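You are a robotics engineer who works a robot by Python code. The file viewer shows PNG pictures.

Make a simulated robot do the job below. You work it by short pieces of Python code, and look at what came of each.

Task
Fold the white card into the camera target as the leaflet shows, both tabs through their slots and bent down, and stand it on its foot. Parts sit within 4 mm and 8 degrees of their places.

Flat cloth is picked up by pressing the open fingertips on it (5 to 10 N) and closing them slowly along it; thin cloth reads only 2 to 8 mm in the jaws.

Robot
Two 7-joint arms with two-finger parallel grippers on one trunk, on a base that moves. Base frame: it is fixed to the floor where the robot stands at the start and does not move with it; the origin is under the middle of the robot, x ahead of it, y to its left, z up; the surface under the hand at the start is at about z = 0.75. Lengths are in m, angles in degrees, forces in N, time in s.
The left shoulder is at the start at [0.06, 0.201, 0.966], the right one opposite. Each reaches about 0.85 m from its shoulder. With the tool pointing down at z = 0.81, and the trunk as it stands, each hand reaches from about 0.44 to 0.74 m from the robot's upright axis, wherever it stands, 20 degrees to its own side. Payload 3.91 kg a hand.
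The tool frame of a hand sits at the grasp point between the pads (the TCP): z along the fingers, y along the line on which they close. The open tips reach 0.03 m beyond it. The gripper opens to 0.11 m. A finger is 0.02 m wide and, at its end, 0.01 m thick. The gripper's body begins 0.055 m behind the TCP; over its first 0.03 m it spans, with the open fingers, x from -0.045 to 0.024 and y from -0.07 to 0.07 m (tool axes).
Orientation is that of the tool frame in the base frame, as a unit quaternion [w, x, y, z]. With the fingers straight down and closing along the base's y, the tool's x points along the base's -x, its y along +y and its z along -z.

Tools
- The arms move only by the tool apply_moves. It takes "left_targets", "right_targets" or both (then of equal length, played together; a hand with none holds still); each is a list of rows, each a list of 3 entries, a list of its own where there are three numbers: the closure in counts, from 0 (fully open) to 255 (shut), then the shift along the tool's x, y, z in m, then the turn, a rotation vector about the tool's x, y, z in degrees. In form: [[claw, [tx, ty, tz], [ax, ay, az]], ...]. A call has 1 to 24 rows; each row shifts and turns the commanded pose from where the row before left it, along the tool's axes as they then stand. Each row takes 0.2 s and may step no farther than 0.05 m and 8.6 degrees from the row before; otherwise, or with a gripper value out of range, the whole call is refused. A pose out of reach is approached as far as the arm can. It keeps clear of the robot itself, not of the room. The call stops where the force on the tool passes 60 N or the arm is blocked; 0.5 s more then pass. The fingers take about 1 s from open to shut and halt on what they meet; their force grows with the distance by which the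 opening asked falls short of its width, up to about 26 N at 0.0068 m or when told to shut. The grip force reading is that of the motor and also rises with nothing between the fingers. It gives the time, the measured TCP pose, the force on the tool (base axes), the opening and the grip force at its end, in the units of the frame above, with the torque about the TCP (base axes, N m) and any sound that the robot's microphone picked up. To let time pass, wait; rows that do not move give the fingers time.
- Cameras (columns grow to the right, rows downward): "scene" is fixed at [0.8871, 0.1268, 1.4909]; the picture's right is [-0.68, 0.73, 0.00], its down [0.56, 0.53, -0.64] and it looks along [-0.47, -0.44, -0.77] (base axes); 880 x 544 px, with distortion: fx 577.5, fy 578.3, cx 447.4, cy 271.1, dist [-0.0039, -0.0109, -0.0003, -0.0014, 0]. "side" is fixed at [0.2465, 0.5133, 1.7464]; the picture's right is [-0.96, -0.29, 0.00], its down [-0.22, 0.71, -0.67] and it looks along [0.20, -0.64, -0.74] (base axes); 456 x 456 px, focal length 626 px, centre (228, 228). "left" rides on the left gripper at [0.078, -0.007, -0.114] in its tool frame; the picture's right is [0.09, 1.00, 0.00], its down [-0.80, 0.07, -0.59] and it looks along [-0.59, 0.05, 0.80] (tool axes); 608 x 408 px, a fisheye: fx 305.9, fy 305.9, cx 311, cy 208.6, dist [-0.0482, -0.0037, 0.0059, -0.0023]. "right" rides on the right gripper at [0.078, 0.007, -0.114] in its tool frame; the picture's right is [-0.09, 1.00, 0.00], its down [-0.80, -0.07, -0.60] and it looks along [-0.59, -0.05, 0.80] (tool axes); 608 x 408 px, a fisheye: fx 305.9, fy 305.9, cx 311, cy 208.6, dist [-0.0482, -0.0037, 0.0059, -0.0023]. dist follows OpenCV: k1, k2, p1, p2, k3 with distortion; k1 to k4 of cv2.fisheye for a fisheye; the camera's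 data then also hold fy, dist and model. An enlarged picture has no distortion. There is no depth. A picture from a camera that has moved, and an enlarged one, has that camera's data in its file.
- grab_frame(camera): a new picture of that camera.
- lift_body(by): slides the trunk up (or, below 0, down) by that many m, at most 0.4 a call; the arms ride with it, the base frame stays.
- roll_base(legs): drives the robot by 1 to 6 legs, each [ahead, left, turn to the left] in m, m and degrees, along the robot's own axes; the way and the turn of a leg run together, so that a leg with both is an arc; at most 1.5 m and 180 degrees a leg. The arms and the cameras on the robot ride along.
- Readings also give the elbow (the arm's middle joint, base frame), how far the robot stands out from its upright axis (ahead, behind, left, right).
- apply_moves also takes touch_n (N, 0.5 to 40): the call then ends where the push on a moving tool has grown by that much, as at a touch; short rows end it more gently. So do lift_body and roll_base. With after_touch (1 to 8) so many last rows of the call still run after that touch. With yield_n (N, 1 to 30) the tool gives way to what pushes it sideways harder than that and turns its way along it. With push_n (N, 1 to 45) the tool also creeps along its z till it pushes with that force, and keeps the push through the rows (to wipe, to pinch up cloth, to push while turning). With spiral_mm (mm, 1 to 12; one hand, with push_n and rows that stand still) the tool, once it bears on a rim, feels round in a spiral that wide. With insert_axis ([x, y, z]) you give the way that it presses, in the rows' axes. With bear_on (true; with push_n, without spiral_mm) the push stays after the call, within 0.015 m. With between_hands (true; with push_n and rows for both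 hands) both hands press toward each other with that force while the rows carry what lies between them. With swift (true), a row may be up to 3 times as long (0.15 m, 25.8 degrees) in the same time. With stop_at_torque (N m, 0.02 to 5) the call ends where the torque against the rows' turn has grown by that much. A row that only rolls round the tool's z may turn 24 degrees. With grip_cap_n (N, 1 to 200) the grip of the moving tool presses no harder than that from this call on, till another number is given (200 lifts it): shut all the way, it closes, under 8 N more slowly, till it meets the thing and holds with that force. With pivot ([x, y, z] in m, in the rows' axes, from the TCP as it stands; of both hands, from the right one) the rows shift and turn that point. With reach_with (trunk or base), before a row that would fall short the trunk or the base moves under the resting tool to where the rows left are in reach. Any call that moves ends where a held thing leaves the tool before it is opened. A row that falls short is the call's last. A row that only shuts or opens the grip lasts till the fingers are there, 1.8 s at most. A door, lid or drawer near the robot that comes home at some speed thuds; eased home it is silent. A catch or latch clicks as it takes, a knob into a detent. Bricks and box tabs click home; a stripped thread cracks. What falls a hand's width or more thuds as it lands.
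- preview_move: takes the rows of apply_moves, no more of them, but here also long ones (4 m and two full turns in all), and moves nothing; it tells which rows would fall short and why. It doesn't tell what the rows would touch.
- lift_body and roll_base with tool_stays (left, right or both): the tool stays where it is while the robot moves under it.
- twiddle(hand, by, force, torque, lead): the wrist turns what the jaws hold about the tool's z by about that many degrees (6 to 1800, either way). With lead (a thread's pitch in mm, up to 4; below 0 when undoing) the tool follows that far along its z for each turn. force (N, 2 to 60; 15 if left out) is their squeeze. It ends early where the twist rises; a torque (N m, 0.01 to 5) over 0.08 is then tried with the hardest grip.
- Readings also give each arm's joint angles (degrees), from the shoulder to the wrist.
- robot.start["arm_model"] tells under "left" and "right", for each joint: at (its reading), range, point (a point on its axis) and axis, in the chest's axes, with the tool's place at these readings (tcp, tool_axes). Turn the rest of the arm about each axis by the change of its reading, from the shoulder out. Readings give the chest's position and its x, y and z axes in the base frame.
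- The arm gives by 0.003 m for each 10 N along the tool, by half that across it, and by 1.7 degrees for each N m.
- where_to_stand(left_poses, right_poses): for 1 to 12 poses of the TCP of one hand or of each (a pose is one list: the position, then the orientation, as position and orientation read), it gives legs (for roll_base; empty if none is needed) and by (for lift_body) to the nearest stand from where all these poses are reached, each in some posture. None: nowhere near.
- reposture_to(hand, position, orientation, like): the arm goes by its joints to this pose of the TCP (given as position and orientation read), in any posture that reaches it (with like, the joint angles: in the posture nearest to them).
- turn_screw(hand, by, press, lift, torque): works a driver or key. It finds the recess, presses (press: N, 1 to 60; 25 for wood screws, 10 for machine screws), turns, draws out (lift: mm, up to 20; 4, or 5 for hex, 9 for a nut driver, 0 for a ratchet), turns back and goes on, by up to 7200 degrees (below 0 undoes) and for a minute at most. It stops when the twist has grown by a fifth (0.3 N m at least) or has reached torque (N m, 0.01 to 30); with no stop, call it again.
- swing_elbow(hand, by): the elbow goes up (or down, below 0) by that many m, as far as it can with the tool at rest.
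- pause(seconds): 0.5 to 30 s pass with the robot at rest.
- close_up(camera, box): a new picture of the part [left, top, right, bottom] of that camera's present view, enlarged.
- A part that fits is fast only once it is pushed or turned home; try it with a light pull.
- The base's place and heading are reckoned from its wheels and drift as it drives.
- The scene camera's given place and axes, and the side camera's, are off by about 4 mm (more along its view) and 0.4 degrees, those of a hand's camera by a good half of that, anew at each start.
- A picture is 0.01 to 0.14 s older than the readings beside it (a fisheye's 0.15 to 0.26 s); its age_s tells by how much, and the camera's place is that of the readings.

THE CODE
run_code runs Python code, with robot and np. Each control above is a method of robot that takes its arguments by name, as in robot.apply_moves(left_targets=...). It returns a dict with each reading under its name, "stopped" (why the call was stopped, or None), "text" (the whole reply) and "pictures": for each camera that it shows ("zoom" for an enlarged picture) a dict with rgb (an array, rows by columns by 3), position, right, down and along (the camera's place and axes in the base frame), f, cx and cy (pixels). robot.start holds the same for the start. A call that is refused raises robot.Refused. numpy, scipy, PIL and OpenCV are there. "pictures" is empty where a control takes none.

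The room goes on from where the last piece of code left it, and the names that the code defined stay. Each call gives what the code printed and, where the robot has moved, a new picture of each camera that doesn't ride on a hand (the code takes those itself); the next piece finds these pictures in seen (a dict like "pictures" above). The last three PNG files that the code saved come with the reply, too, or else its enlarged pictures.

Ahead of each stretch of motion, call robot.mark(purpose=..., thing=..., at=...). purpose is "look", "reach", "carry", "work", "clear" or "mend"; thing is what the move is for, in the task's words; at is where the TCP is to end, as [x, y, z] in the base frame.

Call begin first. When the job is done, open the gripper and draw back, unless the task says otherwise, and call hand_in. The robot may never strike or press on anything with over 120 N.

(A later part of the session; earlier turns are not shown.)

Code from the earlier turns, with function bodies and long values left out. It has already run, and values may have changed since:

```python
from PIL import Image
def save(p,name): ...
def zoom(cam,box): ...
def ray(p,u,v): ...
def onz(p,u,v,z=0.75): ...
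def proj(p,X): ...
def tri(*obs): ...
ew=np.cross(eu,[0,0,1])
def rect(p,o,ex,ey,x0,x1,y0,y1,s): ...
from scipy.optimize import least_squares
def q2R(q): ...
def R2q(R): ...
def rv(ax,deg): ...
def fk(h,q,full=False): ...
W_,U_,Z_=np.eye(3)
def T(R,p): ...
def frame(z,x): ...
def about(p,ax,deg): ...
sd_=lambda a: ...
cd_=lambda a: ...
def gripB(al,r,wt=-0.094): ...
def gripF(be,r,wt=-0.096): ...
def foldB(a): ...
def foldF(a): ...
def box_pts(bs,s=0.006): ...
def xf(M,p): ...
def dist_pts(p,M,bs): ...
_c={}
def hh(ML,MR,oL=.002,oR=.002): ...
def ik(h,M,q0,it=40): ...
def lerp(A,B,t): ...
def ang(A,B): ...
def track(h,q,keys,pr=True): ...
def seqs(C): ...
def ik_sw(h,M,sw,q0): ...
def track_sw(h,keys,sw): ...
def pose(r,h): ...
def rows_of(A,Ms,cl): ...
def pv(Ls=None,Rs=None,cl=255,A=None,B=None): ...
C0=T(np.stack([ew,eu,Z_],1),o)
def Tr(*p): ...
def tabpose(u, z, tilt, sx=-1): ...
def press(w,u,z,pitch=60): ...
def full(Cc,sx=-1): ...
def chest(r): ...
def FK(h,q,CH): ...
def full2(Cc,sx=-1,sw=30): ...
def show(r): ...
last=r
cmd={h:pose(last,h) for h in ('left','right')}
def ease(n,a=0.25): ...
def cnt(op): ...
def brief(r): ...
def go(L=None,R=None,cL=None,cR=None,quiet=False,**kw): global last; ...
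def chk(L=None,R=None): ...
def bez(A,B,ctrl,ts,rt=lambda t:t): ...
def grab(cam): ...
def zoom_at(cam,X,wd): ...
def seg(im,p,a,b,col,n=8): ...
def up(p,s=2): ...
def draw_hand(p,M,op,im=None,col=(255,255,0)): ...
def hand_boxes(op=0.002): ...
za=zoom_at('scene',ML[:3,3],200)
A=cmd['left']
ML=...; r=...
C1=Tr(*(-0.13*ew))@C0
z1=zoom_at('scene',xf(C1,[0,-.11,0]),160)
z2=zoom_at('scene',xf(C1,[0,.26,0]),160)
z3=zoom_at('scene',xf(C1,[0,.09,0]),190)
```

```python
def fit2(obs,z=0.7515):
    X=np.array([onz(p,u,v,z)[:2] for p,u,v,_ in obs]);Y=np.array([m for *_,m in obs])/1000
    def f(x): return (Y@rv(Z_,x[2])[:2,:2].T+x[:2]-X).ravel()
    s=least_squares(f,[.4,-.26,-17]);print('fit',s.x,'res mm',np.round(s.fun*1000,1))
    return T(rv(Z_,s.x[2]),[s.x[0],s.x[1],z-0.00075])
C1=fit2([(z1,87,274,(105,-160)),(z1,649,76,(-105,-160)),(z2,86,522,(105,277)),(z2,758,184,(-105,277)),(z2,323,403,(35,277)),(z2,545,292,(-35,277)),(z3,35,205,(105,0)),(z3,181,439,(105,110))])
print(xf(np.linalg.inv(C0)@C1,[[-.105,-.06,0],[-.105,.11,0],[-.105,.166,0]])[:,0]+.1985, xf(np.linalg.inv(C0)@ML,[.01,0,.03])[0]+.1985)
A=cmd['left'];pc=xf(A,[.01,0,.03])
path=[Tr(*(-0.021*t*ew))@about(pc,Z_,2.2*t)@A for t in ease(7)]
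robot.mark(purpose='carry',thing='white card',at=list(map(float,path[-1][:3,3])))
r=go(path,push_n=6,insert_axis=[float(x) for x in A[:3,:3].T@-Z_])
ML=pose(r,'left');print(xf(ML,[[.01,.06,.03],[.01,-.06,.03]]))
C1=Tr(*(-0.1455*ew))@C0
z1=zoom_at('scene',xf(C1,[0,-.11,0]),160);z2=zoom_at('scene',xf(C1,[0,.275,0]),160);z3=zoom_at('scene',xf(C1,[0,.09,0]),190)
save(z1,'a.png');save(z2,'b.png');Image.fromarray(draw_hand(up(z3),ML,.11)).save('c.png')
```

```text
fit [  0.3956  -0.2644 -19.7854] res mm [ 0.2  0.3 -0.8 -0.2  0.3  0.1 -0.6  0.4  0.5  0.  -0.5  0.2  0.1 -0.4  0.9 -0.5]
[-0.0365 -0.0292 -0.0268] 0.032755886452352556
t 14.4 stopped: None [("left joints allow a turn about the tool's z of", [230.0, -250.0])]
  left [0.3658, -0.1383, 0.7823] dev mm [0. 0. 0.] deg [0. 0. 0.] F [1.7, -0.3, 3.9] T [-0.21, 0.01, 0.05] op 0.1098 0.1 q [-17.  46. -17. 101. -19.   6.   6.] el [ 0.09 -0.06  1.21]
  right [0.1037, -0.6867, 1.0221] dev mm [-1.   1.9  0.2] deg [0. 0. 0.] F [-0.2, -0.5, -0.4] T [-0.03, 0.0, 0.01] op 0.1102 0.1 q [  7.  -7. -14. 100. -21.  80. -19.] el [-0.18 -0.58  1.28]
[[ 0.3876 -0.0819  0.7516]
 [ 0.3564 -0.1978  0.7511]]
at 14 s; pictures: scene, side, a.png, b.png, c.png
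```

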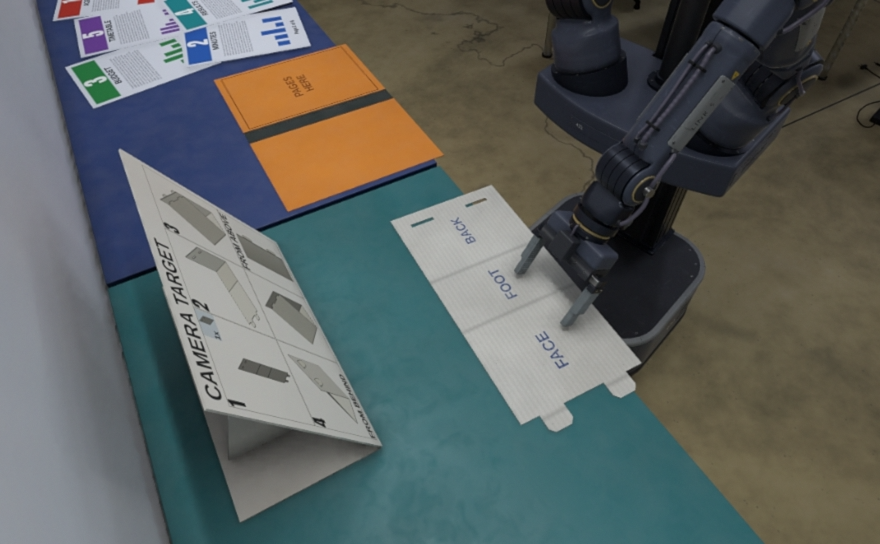

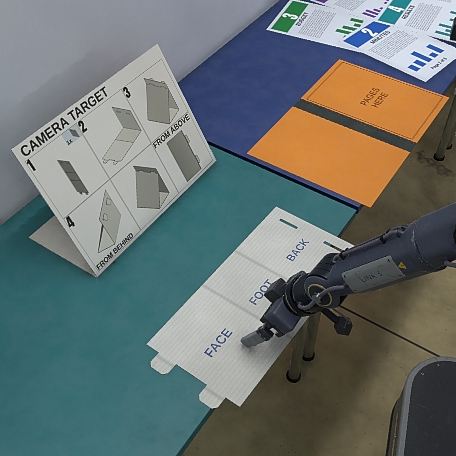

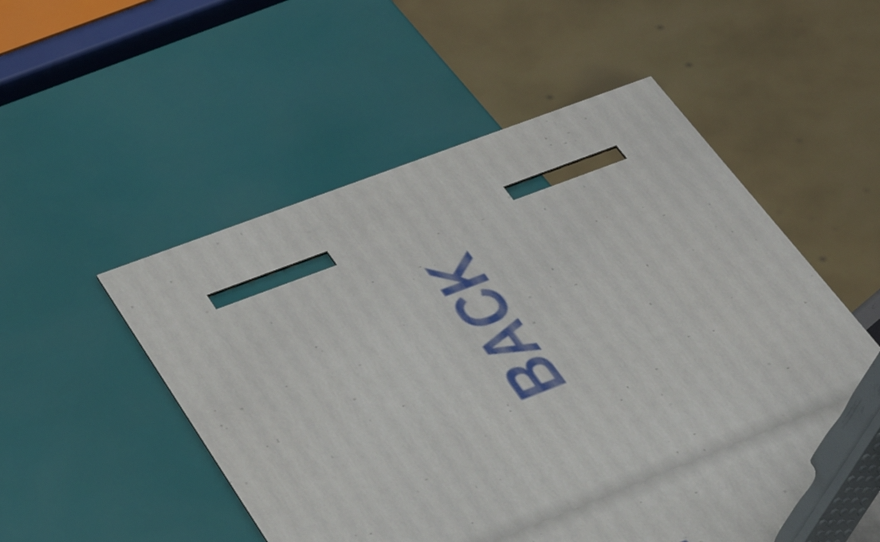

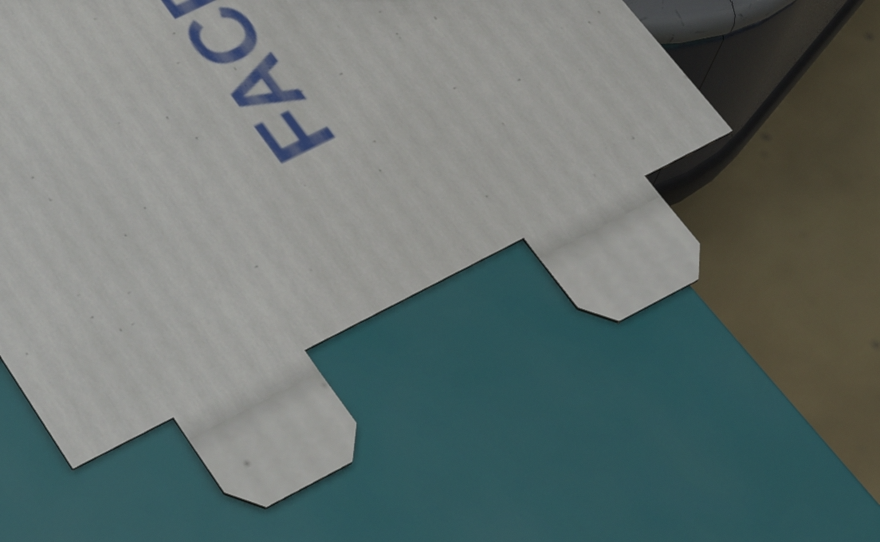

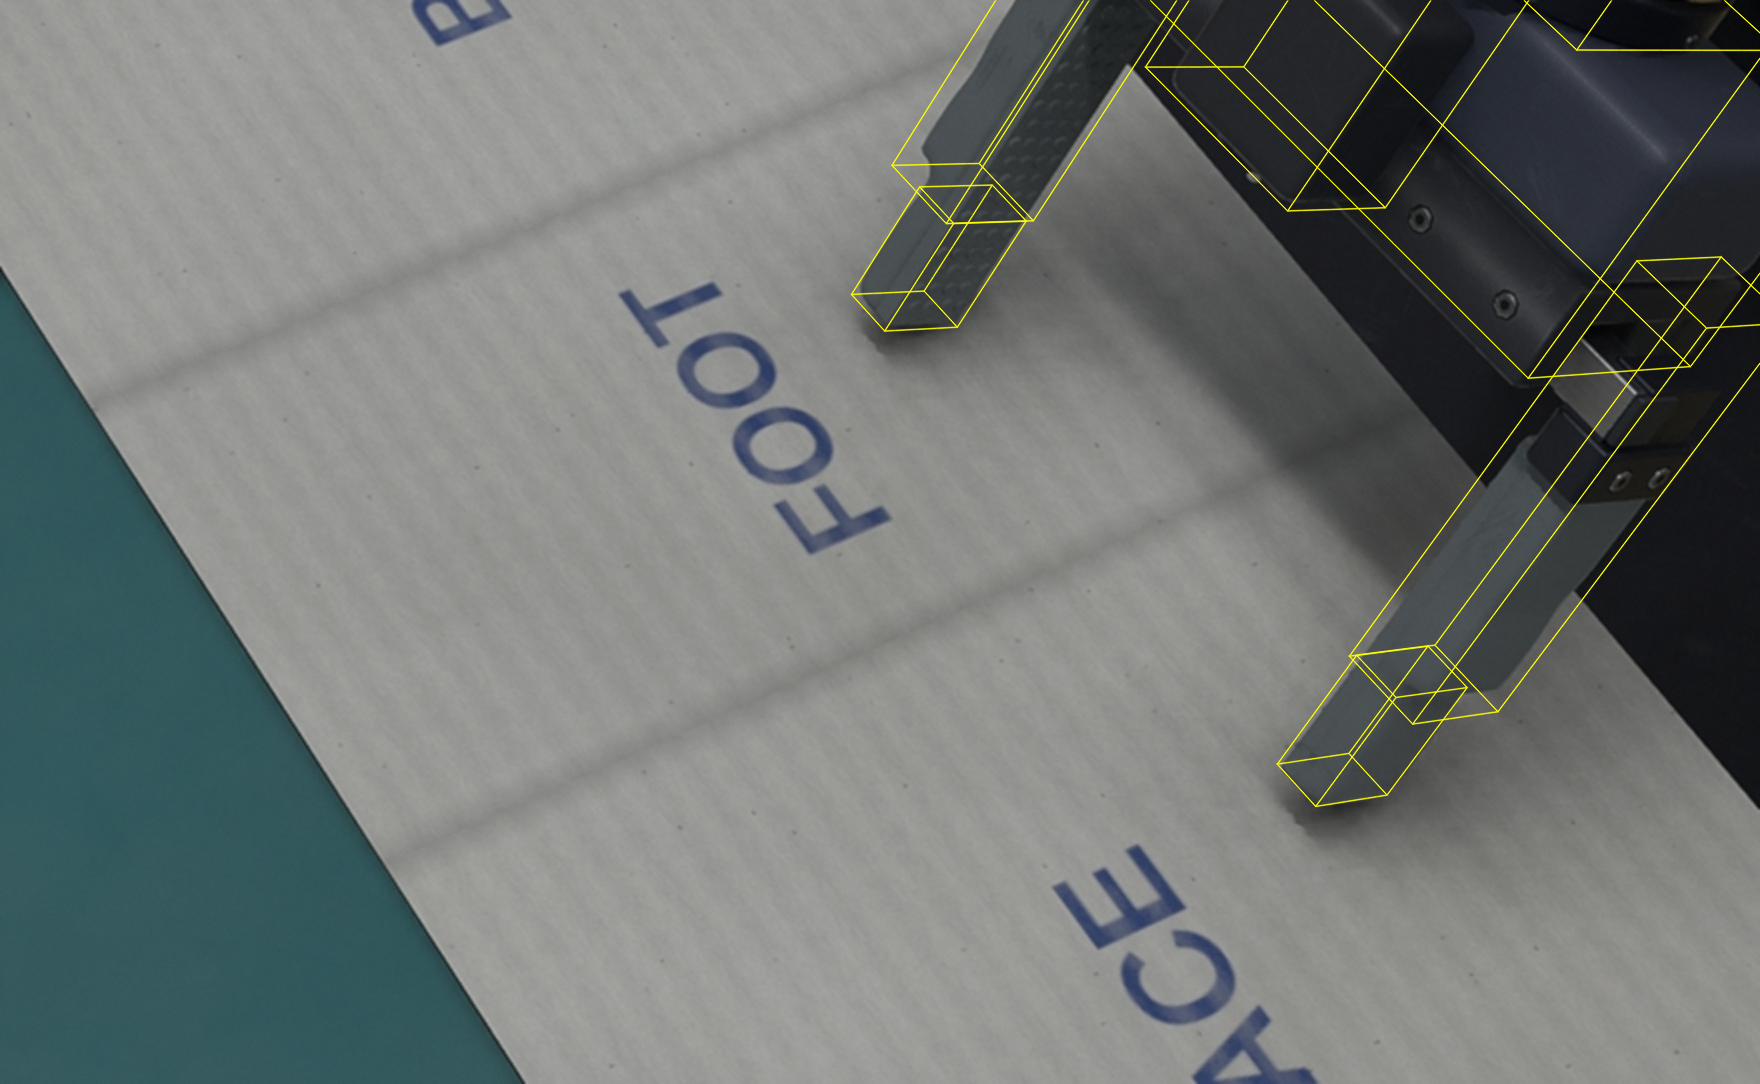

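```python
C1=fit2([(z1,97,275,(105,-160)),(z1,651,76,(-105,-160)),(z2,73,468,(105,277)),(z2,732,130,(-105,277)),(z2,305,349,(35,277)),(z2,524,238,(-35,277)),(z3,46,204,(105,0)),(z3,194,433,(105,110))],z=0.7513)
print(xf(np.linalg.inv(C0)@C1,[[-.105,-.04,0],[-.105,.06,0],[-.105,.11,0],[-.105,.185,0]])[:,0]+.1985)
def card_lines(b=0,f=0,tb=0):
    Ls=[]
    def poly(M,pts,close=False):
        q=xf(M,np.c_[np.array(pts)/1000,np.zeros(len(pts))])
        for i in range(len(q)-(0 if close else 1)):Ls.append((q[i],q[(i+1)%len(q)]))
    poly(np.eye(4),[(-105,0),(105,0),(105,110),(-105,110)],True)
    poly(foldB(b),[(-105,0),(-105,-160),(105,-160),(105,0)])
    for s in (1,-1):
        poly(foldB(b),[(33*s,-128.5),(77*s,-128.5),(77*s,-135.5),(33*s,-135.5)],True)
        poly(foldF(f),[(105*s,110),(105*s,277),(75*s,277),(75*s,284),(35*s,284),(35*s,277),(0,277)])
        poly(foldF(f)@about([0,.284,0],W_,tb),[(75*s,284),(75*s,300),(68*s,308),(42*s,308),(35*s,300),(35*s,284)])
    return Ls
def draw_card(p,C,b=0,f=0,tb=0,im=None,col=(255,60,60)):
    im=p['rgb'].copy() if im is None else im
    for a_,b_ in card_lines(b,f,tb): seg(im,p,xf(C,a_),xf(C,b_),col,16)
    return im
pl=up(grab('left'),2.5)
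def draw_tips(p,M,op,im,col=(255,255,0)):
    for s in (1,-1):
        c=xf(M,[[.01,s*op/2,-.03],[.01,s*op/2,.03],[-.01,s*op/2,.03],[-.01,s*op/2,-.03]])
        for i in range(3):seg(im,p,c[i],c[i+1],col)
    return im
Image.fromarray(draw_tips(pl,ML,.11,draw_card(pl,C1))).save('a.png')
zs_=up(zoom_at('side',xf(C1,[0,.07,0]),230),2.5)
Image.fromarray(draw_tips(zs_,ML,.11,draw_card(zs_,C1))).save('b.png')
```

```text
fit [  0.3787  -0.2587 -19.3925] res mm [ 0.2  0.1 -0.7 -0.2  0.4 -0.1 -0.5  0.3  0.4 -0.1 -0.3 -0.1  0.2 -0.   0.5  0.2]
[-0.0532 -0.0496 -0.0478 -0.0451]
at 14 s; pictures: a.png, b.png
```

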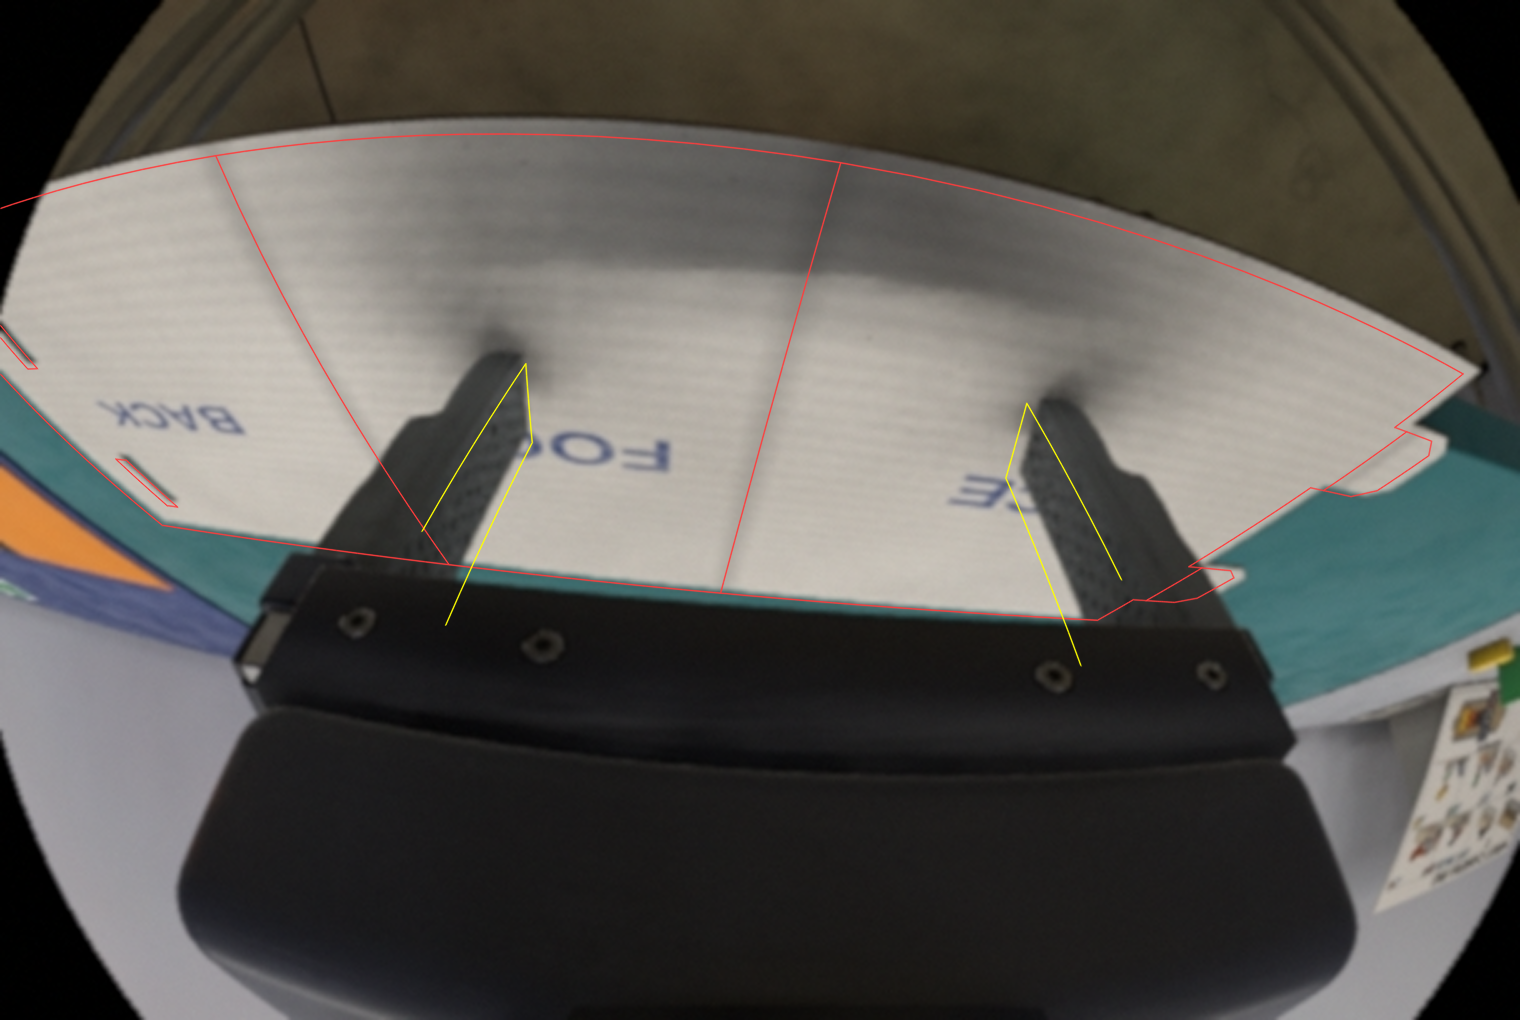

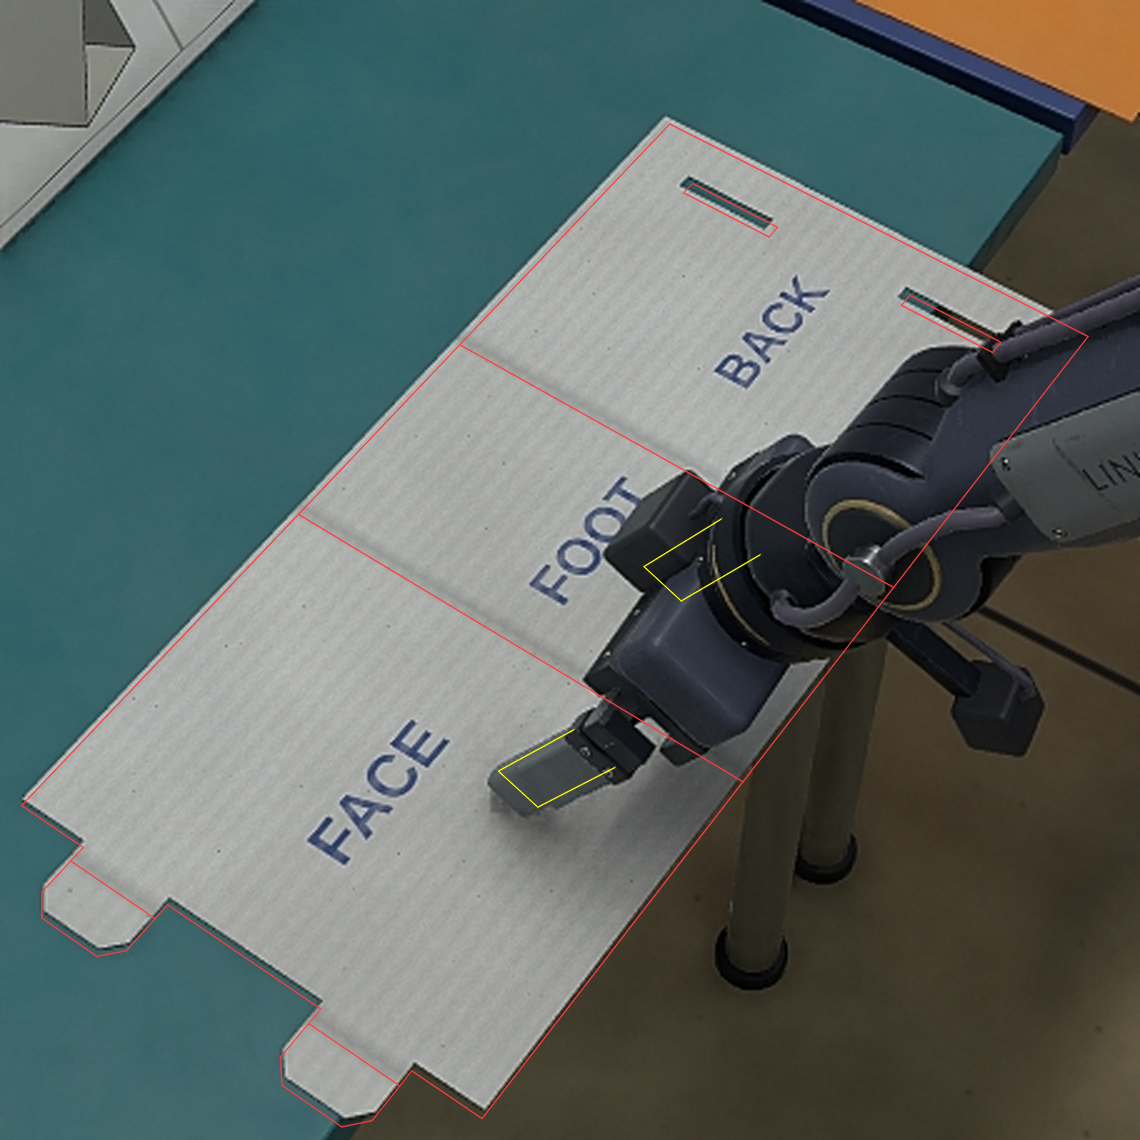

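```python
GB=gripB(48,0.058,-0.088);GF=gripF(15,0.056,-0.096)
print([round(1000*hh(foldF(f)@GF,foldB(b)@GB)) for b,f in [(0,0),(125,0),(115,0),(90,0),(70,45),(70,90),(70,141),(80,135),(91,130)]])
CH=chest(last);iC=np.linalg.inv(CH)
preB=C1@Tr(-.058,-.025,0)@GB; preF=C1@Tr(-.055,-.005,0)@GF
qR0=np.array(last['right_joint angles']);qL0=np.array(last['left_joint angles'])
qR,_=ik_sw('right',iC@preB,30,[0,80,0,125,-30,-100,60]);qL,_=ik_sw('left',iC@preF,25,[20,70,0,125,-20,-100,60])
print(qR,qL)
def jpath(h,q0,q1,A,B,ts):
    a=FK(h,q0,CH);b=FK(h,q1,CH);Ea=np.linalg.inv(a)@A;Eb=np.linalg.inv(b)@B
    return [FK(h,q0+(q1-q0)*t,CH)@lerp(Ea,Eb,t) for t in ts]
table=[((-.1985,-1.2,-.032),(.5,.8,-.001)),((-.225,-.62,.0),(.1,-.27,.012))]
flat=[((-.105,-.16,-.001),(.105,.308,.001))]
def clr(M,op):
    p=xf(M,box_pts(hand_boxes(op),.008));return round(1000*dist_pts(p,C0,table)),round(1000*dist_pts(p,C1,flat))
n=22;ts=ease(n,.2)
Rp=jpath('right',qR0,qR,cmd['right'],preB,ts)
Lj=jpath('left',qL0,qL,cmd['left'],preF,ts)
A=cmd['left']
Lp=bez(A,preF,[A[:3,3]+[0,0,.03]-.01*ew,preF[:3,3]+[0,0,.035]-.025*ew],ts)
for M,J in zip(Lp,Lj):M[:3,:3]=J[:3,:3]
ops=np.interp(np.arange(n),[2,9],[.11,.028])
for i in range(n): print(i,np.round(xf(np.linalg.inv(C1),Lp[i][:3,3]),3),clr(Lp[i],ops[max(0,i-2)]),np.round(xf(np.linalg.inv(C1),Rp[i][:3,3]),3),clr(Rp[i],ops[max(0,i-2)]),round(1000*hh(Lp[i],Rp[i],ops[i],ops[i])))
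chk(Lp,Rp)
a,b=full(C1,1)
idx=[1,3,5,7,8,9,10,11,13,16,21]
print(pv([Lp[i] for i in idx]+a[3:],[Rp[i] for i in idx]+b[3:],240,cmd['left'],cmd['right']))
```

```text
[102, 10, 26, 56, 75, 49, 46, 37, 24]
[  -3.3139   83.6497   -0.0065  126.3721  -24.8335 -108.0057   59.9474] [ 24.0798  70.1969  -0.1949 121.7536 -28.6038 -99.1398  64.4538]
0 [-0.053  0.109  0.033] (2, 0) [-0.107 -0.492  0.266] (224, 356) 474
1 [-0.054  0.109  0.035] (3, 1) [-0.09  -0.483  0.254] (213, 341) 469
2 [-0.056  0.11   0.037] (3, 2) [-0.066 -0.468  0.235] (191, 317) 451
3 [-0.06   0.111  0.04 ] (4, 2) [-0.037 -0.445  0.211] (164, 284) 439
4 [-0.066  0.113  0.043] (8, 1) [-0.009 -0.417  0.184] (136, 245) 427
5 [-0.072  0.116  0.044] (11, 0) [ 0.014 -0.386  0.157] (111, 209) 410
6 [-0.08   0.119  0.045] (16, 0) [ 0.031 -0.353  0.131] (86, 172) 391
7 [-0.088  0.123  0.045] (21, -1) [ 0.042 -0.319  0.106] (59, 134) 364
8 [-0.097  0.126  0.044] (26, -1) [ 0.047 -0.284  0.083] (35, 97) 340
9 [-0.106  0.131  0.042] (32, -1) [ 0.047 -0.25   0.062] (12, 62) 318
10 [-0.115  0.135  0.04 ] (39, 0) [ 0.041 -0.217  0.043] (7, 30) 298
11 [-0.123  0.139  0.038] (44, 3) [ 0.031 -0.186  0.028] (-8, 6) 279
12 [-0.131  0.143  0.034] (50, 8) [ 0.016 -0.158  0.014] (-15, 0) 260
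13 [-0.138  0.147  0.031] (56, 12) [-0.003 -0.133  0.004] (-15, -1) 229
14 [-0.144  0.15   0.027] (60, 16) [-0.023 -0.113 -0.003] (-15, -1) 200
15 [-0.149  0.154  0.022] (63, 19) [-0.046 -0.097 -0.007] (-15, -1) 174
16 [-0.153  0.156  0.017] (65, 21) [-0.07  -0.085 -0.009] (-7, -1) 152
17 [-0.154  0.159  0.012] (66, 22) [-0.094 -0.079 -0.008] (14, -1) 136
18 [-0.154  0.16   0.007] (65, 21) [-0.116 -0.078 -0.006] (36, 2) 124
19 [-0.153  0.161  0.004] (63, 21) [-0.131 -0.079 -0.003] (52, 9) 120
20 [-0.152  0.161  0.001] (61, 20) [-0.141 -0.082 -0.001] (63, 15) 121
21 [-0.151  0.161  0.   ] (60, 19) [-0.146 -0.083  0.   ] (68, 19) 122
left 22 max step 0.0099 6.68
right 22 max step 0.0483 8.58
every row is in reach
every row is in reach
at 14 s; pictures: scene, side
```

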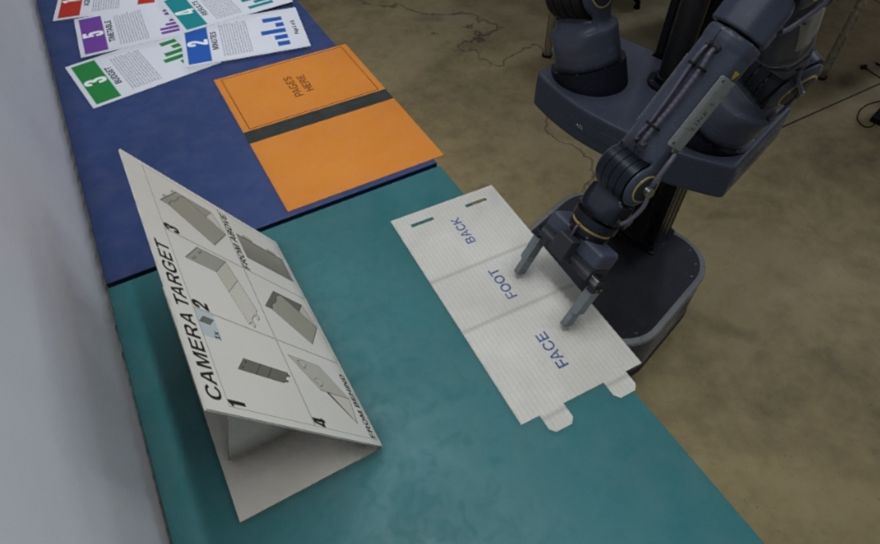

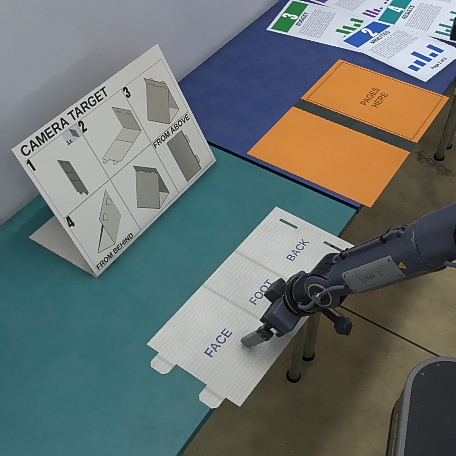

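```python
def resample(Ms,n,a=.2,kp=.05,kr=8.6):
    d=[0]+[np.hypot(np.linalg.norm(Ms[i+1][:3,3]-Ms[i][:3,3])/kp,ang(Ms[i],Ms[i+1])/kr) for i in range(len(Ms)-1)]
    s=np.cumsum(d);s/=s[-1];out=[]
    for t in ease(n,a):
        x=np.interp(t,s,np.arange(len(s)));i=min(int(x),len(s)-2);out.append(lerp(Ms[i],Ms[i+1],x-i))
    return out
tt=np.linspace(0,1,60);n=24
def tv(t): return np.array([t,t**1.5,t,1-(1-t)**2+1.3*t*(1-t),t,t,t])
Rd=[FK('right',qR0+(qR-qR0)*tv(t),CH) for t in tt]
Ea=np.linalg.inv(Rd[0])@cmd['right'];Eb=np.linalg.inv(Rd[-1])@preB
Rd=[M@lerp(Ea,Eb,t) for M,t in zip(Rd,tt)]
Rp=resample(Rd,n,.15)
sm=lambda t:np.clip(t,0,1)**2*(3-2*np.clip(t,0,1))
Lj=jpath('left',qL0,qL,cmd['left'],preF,sm(tt))
Ld=bez(A,preF,[A[:3,3]+[0,0,.055]-.012*ew,preF[:3,3]+[0,0,.05]-.025*ew],tt)
for M,J in zip(Ld,Lj):M[:3,:3]=J[:3,:3]
Lp=resample(Ld,n,.15,kp=.025)
ops=np.interp(np.arange(n),[2,9],[.11,.028])
for i in range(n): print(i,np.round(xf(np.linalg.inv(C1),Lp[i][:3,3]),3),clr(Lp[i],ops[max(0,i-2)]),np.round(xf(np.linalg.inv(C1),Rp[i][:3,3]),3),clr(Rp[i],ops[max(0,i-2)]),round(1000*hh(Lp[i],Rp[i],ops[i],ops[i])))
chk(Lp,Rp)
idx=[1,3,5,7,9,10,11,12,14,18,23]
print(pv([Lp[i] for i in idx]+a[3:],[Rp[i] for i in idx]+b[3:],240,cmd['left'],cmd['right']))
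```

```text
0 [-0.053  0.109  0.036] (5, 4) [-0.112 -0.493  0.266] (225, 357) 473
1 [-0.057  0.11   0.043] (12, 10) [-0.103 -0.484  0.255] (214, 342) 468
2 [-0.063  0.112  0.05 ] (17, 15) [-0.089 -0.468  0.237] (195, 318) 450
3 [-0.07   0.115  0.055] (22, 17) [-0.073 -0.446  0.214] (170, 287) 438
4 [-0.077  0.118  0.057] (27, 16) [-0.059 -0.422  0.191] (146, 254) 428
5 [-0.084  0.12   0.059] (30, 15) [-0.048 -0.396  0.169] (125, 225) 413
6 [-0.091  0.123  0.059] (33, 14) [-0.04  -0.369  0.149] (102, 196) 396
7 [-0.097  0.126  0.059] (37, 14) [-0.034 -0.341  0.13 ] (82, 167) 378
8 [-0.103  0.129  0.058] (40, 14) [-0.031 -0.313  0.112] (63, 138) 355
9 [-0.108  0.131  0.057] (43, 14) [-0.031 -0.286  0.096] (46, 111) 333
10 [-0.114  0.134  0.056] (46, 15) [-0.033 -0.259  0.083] (33, 86) 313
11 [-0.119  0.136  0.054] (49, 17) [-0.037 -0.233  0.071] (35, 64) 295
12 [-0.124  0.139  0.052] (52, 16) [-0.042 -0.208  0.06 ] (24, 44) 274
13 [-0.129  0.142  0.049] (54, 15) [-0.05  -0.185  0.051] (15, 25) 252
14 [-0.134  0.144  0.047] (57, 15) [-0.058 -0.164  0.043] (7, 5) 232
15 [-0.138  0.146  0.044] (59, 15) [-0.067 -0.145  0.037] (5, -1) 211
16 [-0.142  0.149  0.04 ] (61, 16) [-0.078 -0.128  0.031] (5, -1) 190
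17 [-0.146  0.151  0.036] (62, 17) [-0.088 -0.113  0.025] (10, -1) 171
18 [-0.149  0.154  0.031] (64, 18) [-0.1   -0.102  0.02 ] (21, -1) 154
19 [-0.152  0.156  0.026] (65, 19) [-0.112 -0.093  0.015] (33, -1) 139
20 [-0.154  0.158  0.019] (65, 19) [-0.125 -0.086  0.009] (46, 4) 128
21 [-0.154  0.16   0.011] (64, 18) [-0.135 -0.084  0.005] (57, 10) 123
22 [-0.153  0.161  0.004] (62, 19) [-0.143 -0.083  0.001] (64, 16) 122
23 [-0.151  0.161  0.   ] (60, 19) [-0.146 -0.083  0.   ] (68, 19) 122
left 24 max step 0.0094 5.62
right 24 max step 0.0358 7.06
every row is in reach
every row is in reach
at 14 s; pictures: scene, side
```

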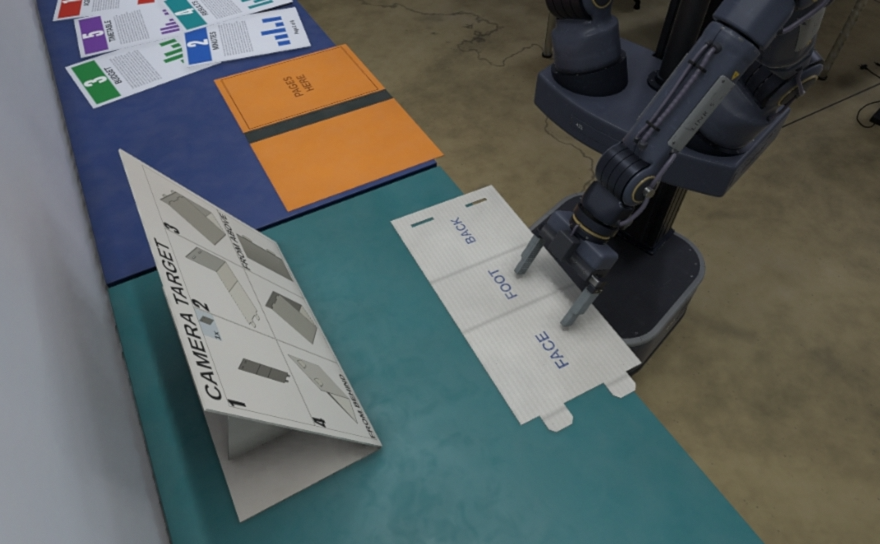

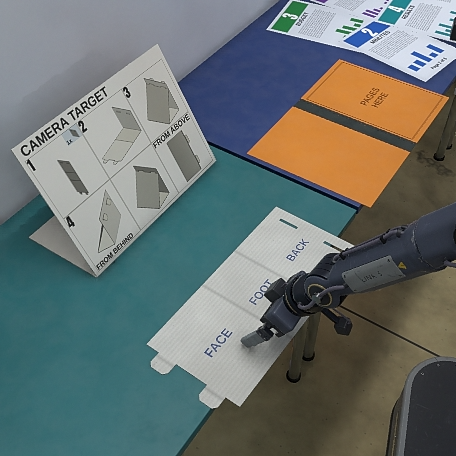

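```python
def swivel(h,q):
    sg=1 if h=='left' else -1
    js=fk(h,q,True)[2];S,E,Wc=js[1],js[3],js[5];n=(Wc-S)/np.linalg.norm(Wc-S);u_=Z_-n*n[2];u_/=np.linalg.norm(u_)
    return np.degrees(np.arctan2((E-S)@(sg*np.cross(u_,n)),(E-S)@u_))
def wpath(h,q0,q1,A,B,Ps,ts,qs=None):
    out=[];q=np.array(q0,float);iC=np.linalg.inv(CH)
    for X,t in zip(Ps,ts):
        qi=q0+(q1-q0)*t
        def f(x): return np.r_[fk(h,np.r_[x,qi[4:]])[0]-xf(iC,X[:3,3]),(x[2]-qi[2])*1e-3]
        q=np.r_[least_squares(f,q[:4]).x,qi[4:]];out.append(FK(h,q,CH))
        if qs is not None:qs.append(q)
    Ea=np.linalg.inv(out[0])@A;Eb=np.linalg.inv(out[-1])@B
    return [M@lerp(Ea,Eb,t) for M,t in zip(out,np.linspace(0,1,len(out)))]
qs=[]
Rd=wpath('right',qR0,qR,cmd['right'],preB,bez(cmd['right'],preB,[xf(C1,[-.115,-.2,.06])],tt),tt,qs)
print(np.round(qs[::10]))
n=20
Rp=resample(Rd,n,.15);Lp=resample(Ld,n,.15,kp=.025)
ops=np.interp(np.arange(n),[1,7],[.11,.028])
for i in range(n): print(i,clr(Lp[i],ops[max(0,i-2)]),np.round(xf(np.linalg.inv(C1),Rp[i][:3,3]),3),clr(Rp[i],ops[max(0,i-2)]),round(1000*hh(Lp[i],Rp[i],ops[i],ops[i])))
chk(Lp,Rp)
idx=[1,3,5,7,8,9,10,11,13,16,19]
print(pv([Lp[i] for i in idx]+a[3:],[Rp[i] for i in idx]+b[3:],240,cmd['left'],cmd['right']))
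```

```text
[[  7.  -6. -14.  99. -21.  80. -19.]
 [  0. -11. -12. 123. -21.  48.  -6.]
 [ -2.  -3. -10. 137. -22.  16.   8.]
 [ -2.  14.  -7. 143. -23. -16.  21.]
 [ -1.  37.  -5. 143. -23. -47.  35.]
 [ -1.  61.  -2. 138. -24. -79.  48.]]
0 (7, 5) [-0.116 -0.489  0.266] (225, 354) 469
1 (14, 13) [-0.116 -0.471  0.253] (213, 333) 455
2 (20, 17) [-0.116 -0.443  0.234] (193, 299) 438
3 (26, 16) [-0.116 -0.413  0.212] (171, 263) 416
4 (30, 16) [-0.117 -0.381  0.19 ] (147, 231) 394
5 (34, 15) [-0.118 -0.35   0.168] (124, 199) 371
6 (38, 14) [-0.119 -0.318  0.147] (102, 166) 348
7 (42, 14) [-0.12  -0.287  0.126] (83, 135) 327
8 (45, 15) [-0.122 -0.259  0.107] (67, 107) 300
9 (49, 17) [-0.124 -0.232  0.09 ] (66, 83) 271
10 (52, 15) [-0.126 -0.208  0.074] (70, 59) 245
11 (55, 15) [-0.128 -0.187  0.06 ] (63, 35) 222
12 (58, 15) [-0.131 -0.167  0.048] (59, 16) 203
13 (60, 15) [-0.133 -0.149  0.037] (59, 7) 186
14 (62, 17) [-0.136 -0.133  0.027] (61, 4) 172
15 (64, 18) [-0.138 -0.118  0.019] (63, 7) 159
16 (65, 19) [-0.141 -0.104  0.011] (65, 11) 148
17 (65, 19) [-0.144 -0.093  0.005] (66, 16) 133
18 (63, 18) [-0.145 -0.086  0.001] (67, 18) 125
19 (60, 19) [-0.146 -0.083  0.   ] (68, 19) 122
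left 20 max step 0.0116 6.74
right 20 max step 0.0386 8.16
every row is in reach
every row is in reach
at 14 s; pictures: scene, side
```

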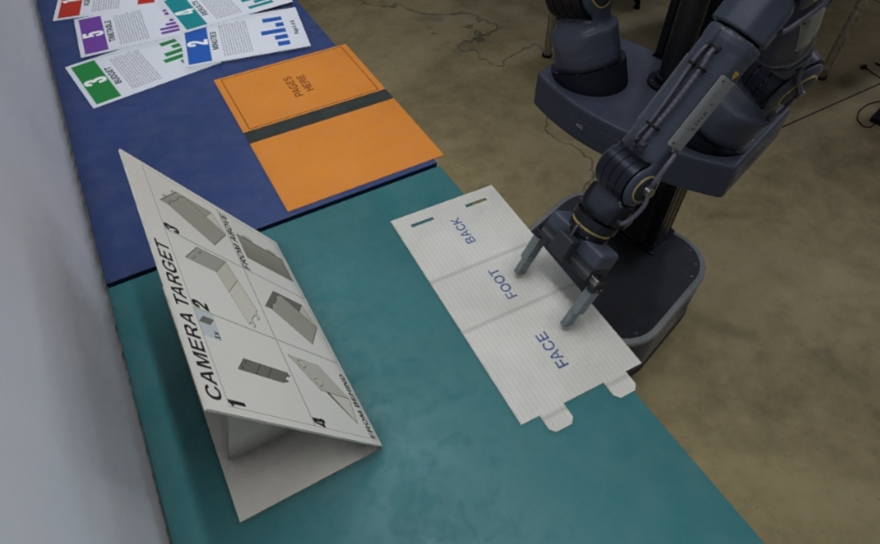

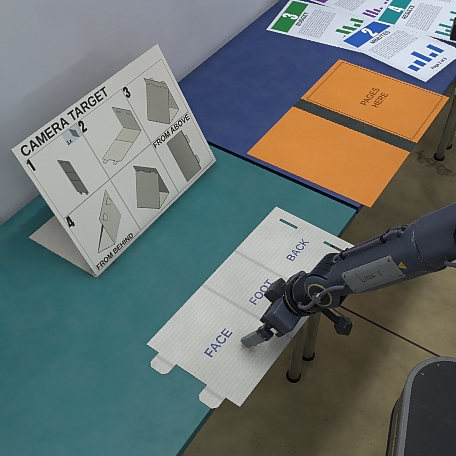

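```python
Rd=wpath('right',qR0,qR,cmd['right'],preB,bez(cmd['right'],preB,[xf(C1,[-.095,-.3,.13]),xf(C1,[-.165,-.16,.04])],tt),tt)
Rp=resample(Rd,n,.15)
cl_=[clr(Rp[i],ops[max(0,i-2)]) for i in range(n)];print(cl_)
chk(Lp,Rp)
s=pv([Lp[i] for i in idx]+a[3:],[Rp[i] for i in idx]+b[3:],240,cmd['left'],cmd['right']);print(s)
if s.startswith('every') and np.min(cl_)>=14:
    robot.mark(purpose='reach',thing='white card: FACE (left hand) and BACK (right hand)',at=list(map(float,(C1@GF)[:3,3])))
    c=[cnt(x) for x in ops]
    r=go(Lp,Rp,c,c)
    pl=up(grab('left'));pr_=up(grab('right'))
    Image.fromarray(draw_tips(pl,pose(r,'left'),r['left_opening'],draw_card(pl,C1))).save('a.png')
    Image.fromarray(draw_tips(pr_,pose(r,'right'),r['right_opening'],draw_card(pr_,C1))).save('b.png')
    z3=up(zoom_at('scene',xf(C1,[-.04,.07,0]),330))
    im=draw_card(z3,C1)
    for h in ('left','right'):draw_tips(z3,pose(r,h),r[h+'_opening'],im)
    Image.fromarray(im).save('c.png')
```

```text
[(225, 354), (213, 332), (192, 298), (169, 262), (146, 230), (123, 198), (102, 165), (83, 135), (70, 108), (70, 84), (78, 62), (74, 39), (73, 22), (73, 17), (74, 18), (74, 19), (73, 19), (71, 19), (69, 19), (68, 19)]
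left 20 max step 0.0116 6.74
right 20 max step 0.0385 8.21
every row is in reach
every row is in reach
t 19.4 stopped: None [("left joints allow a turn about the tool's z of", [320.0, -180.0]), ("right joints allow a turn about the tool's z of", [170.0, -280.0])]
  left [0.2887, -0.0561, 0.7464] dev mm [-1.   0.6 -4.1] deg [-0.22  0.24 -0.31] F [-0.4, -0.7, -0.3] T [-0.03, 0.02, 0.01] op 0.0276 0.2 q [ 43.  73.  17. 122. -39. -88.  49.] el [0.09 0.16 0.98]
  right [0.2117, -0.2879, 0.7521] dev mm [-1.7  0.6  1.6] deg [-0.22 -0.06 -0.01] F [-0.2, 0.2, 0.3] T [0.0, 0.0, -0.01] op 0.0283 0.0 q [ 14.  86.  13. 127. -37. -99.  42.] el [ 0.18 -0.57  0.96]
at 19 s; pictures: scene, side, a.png, b.png, c.png
```

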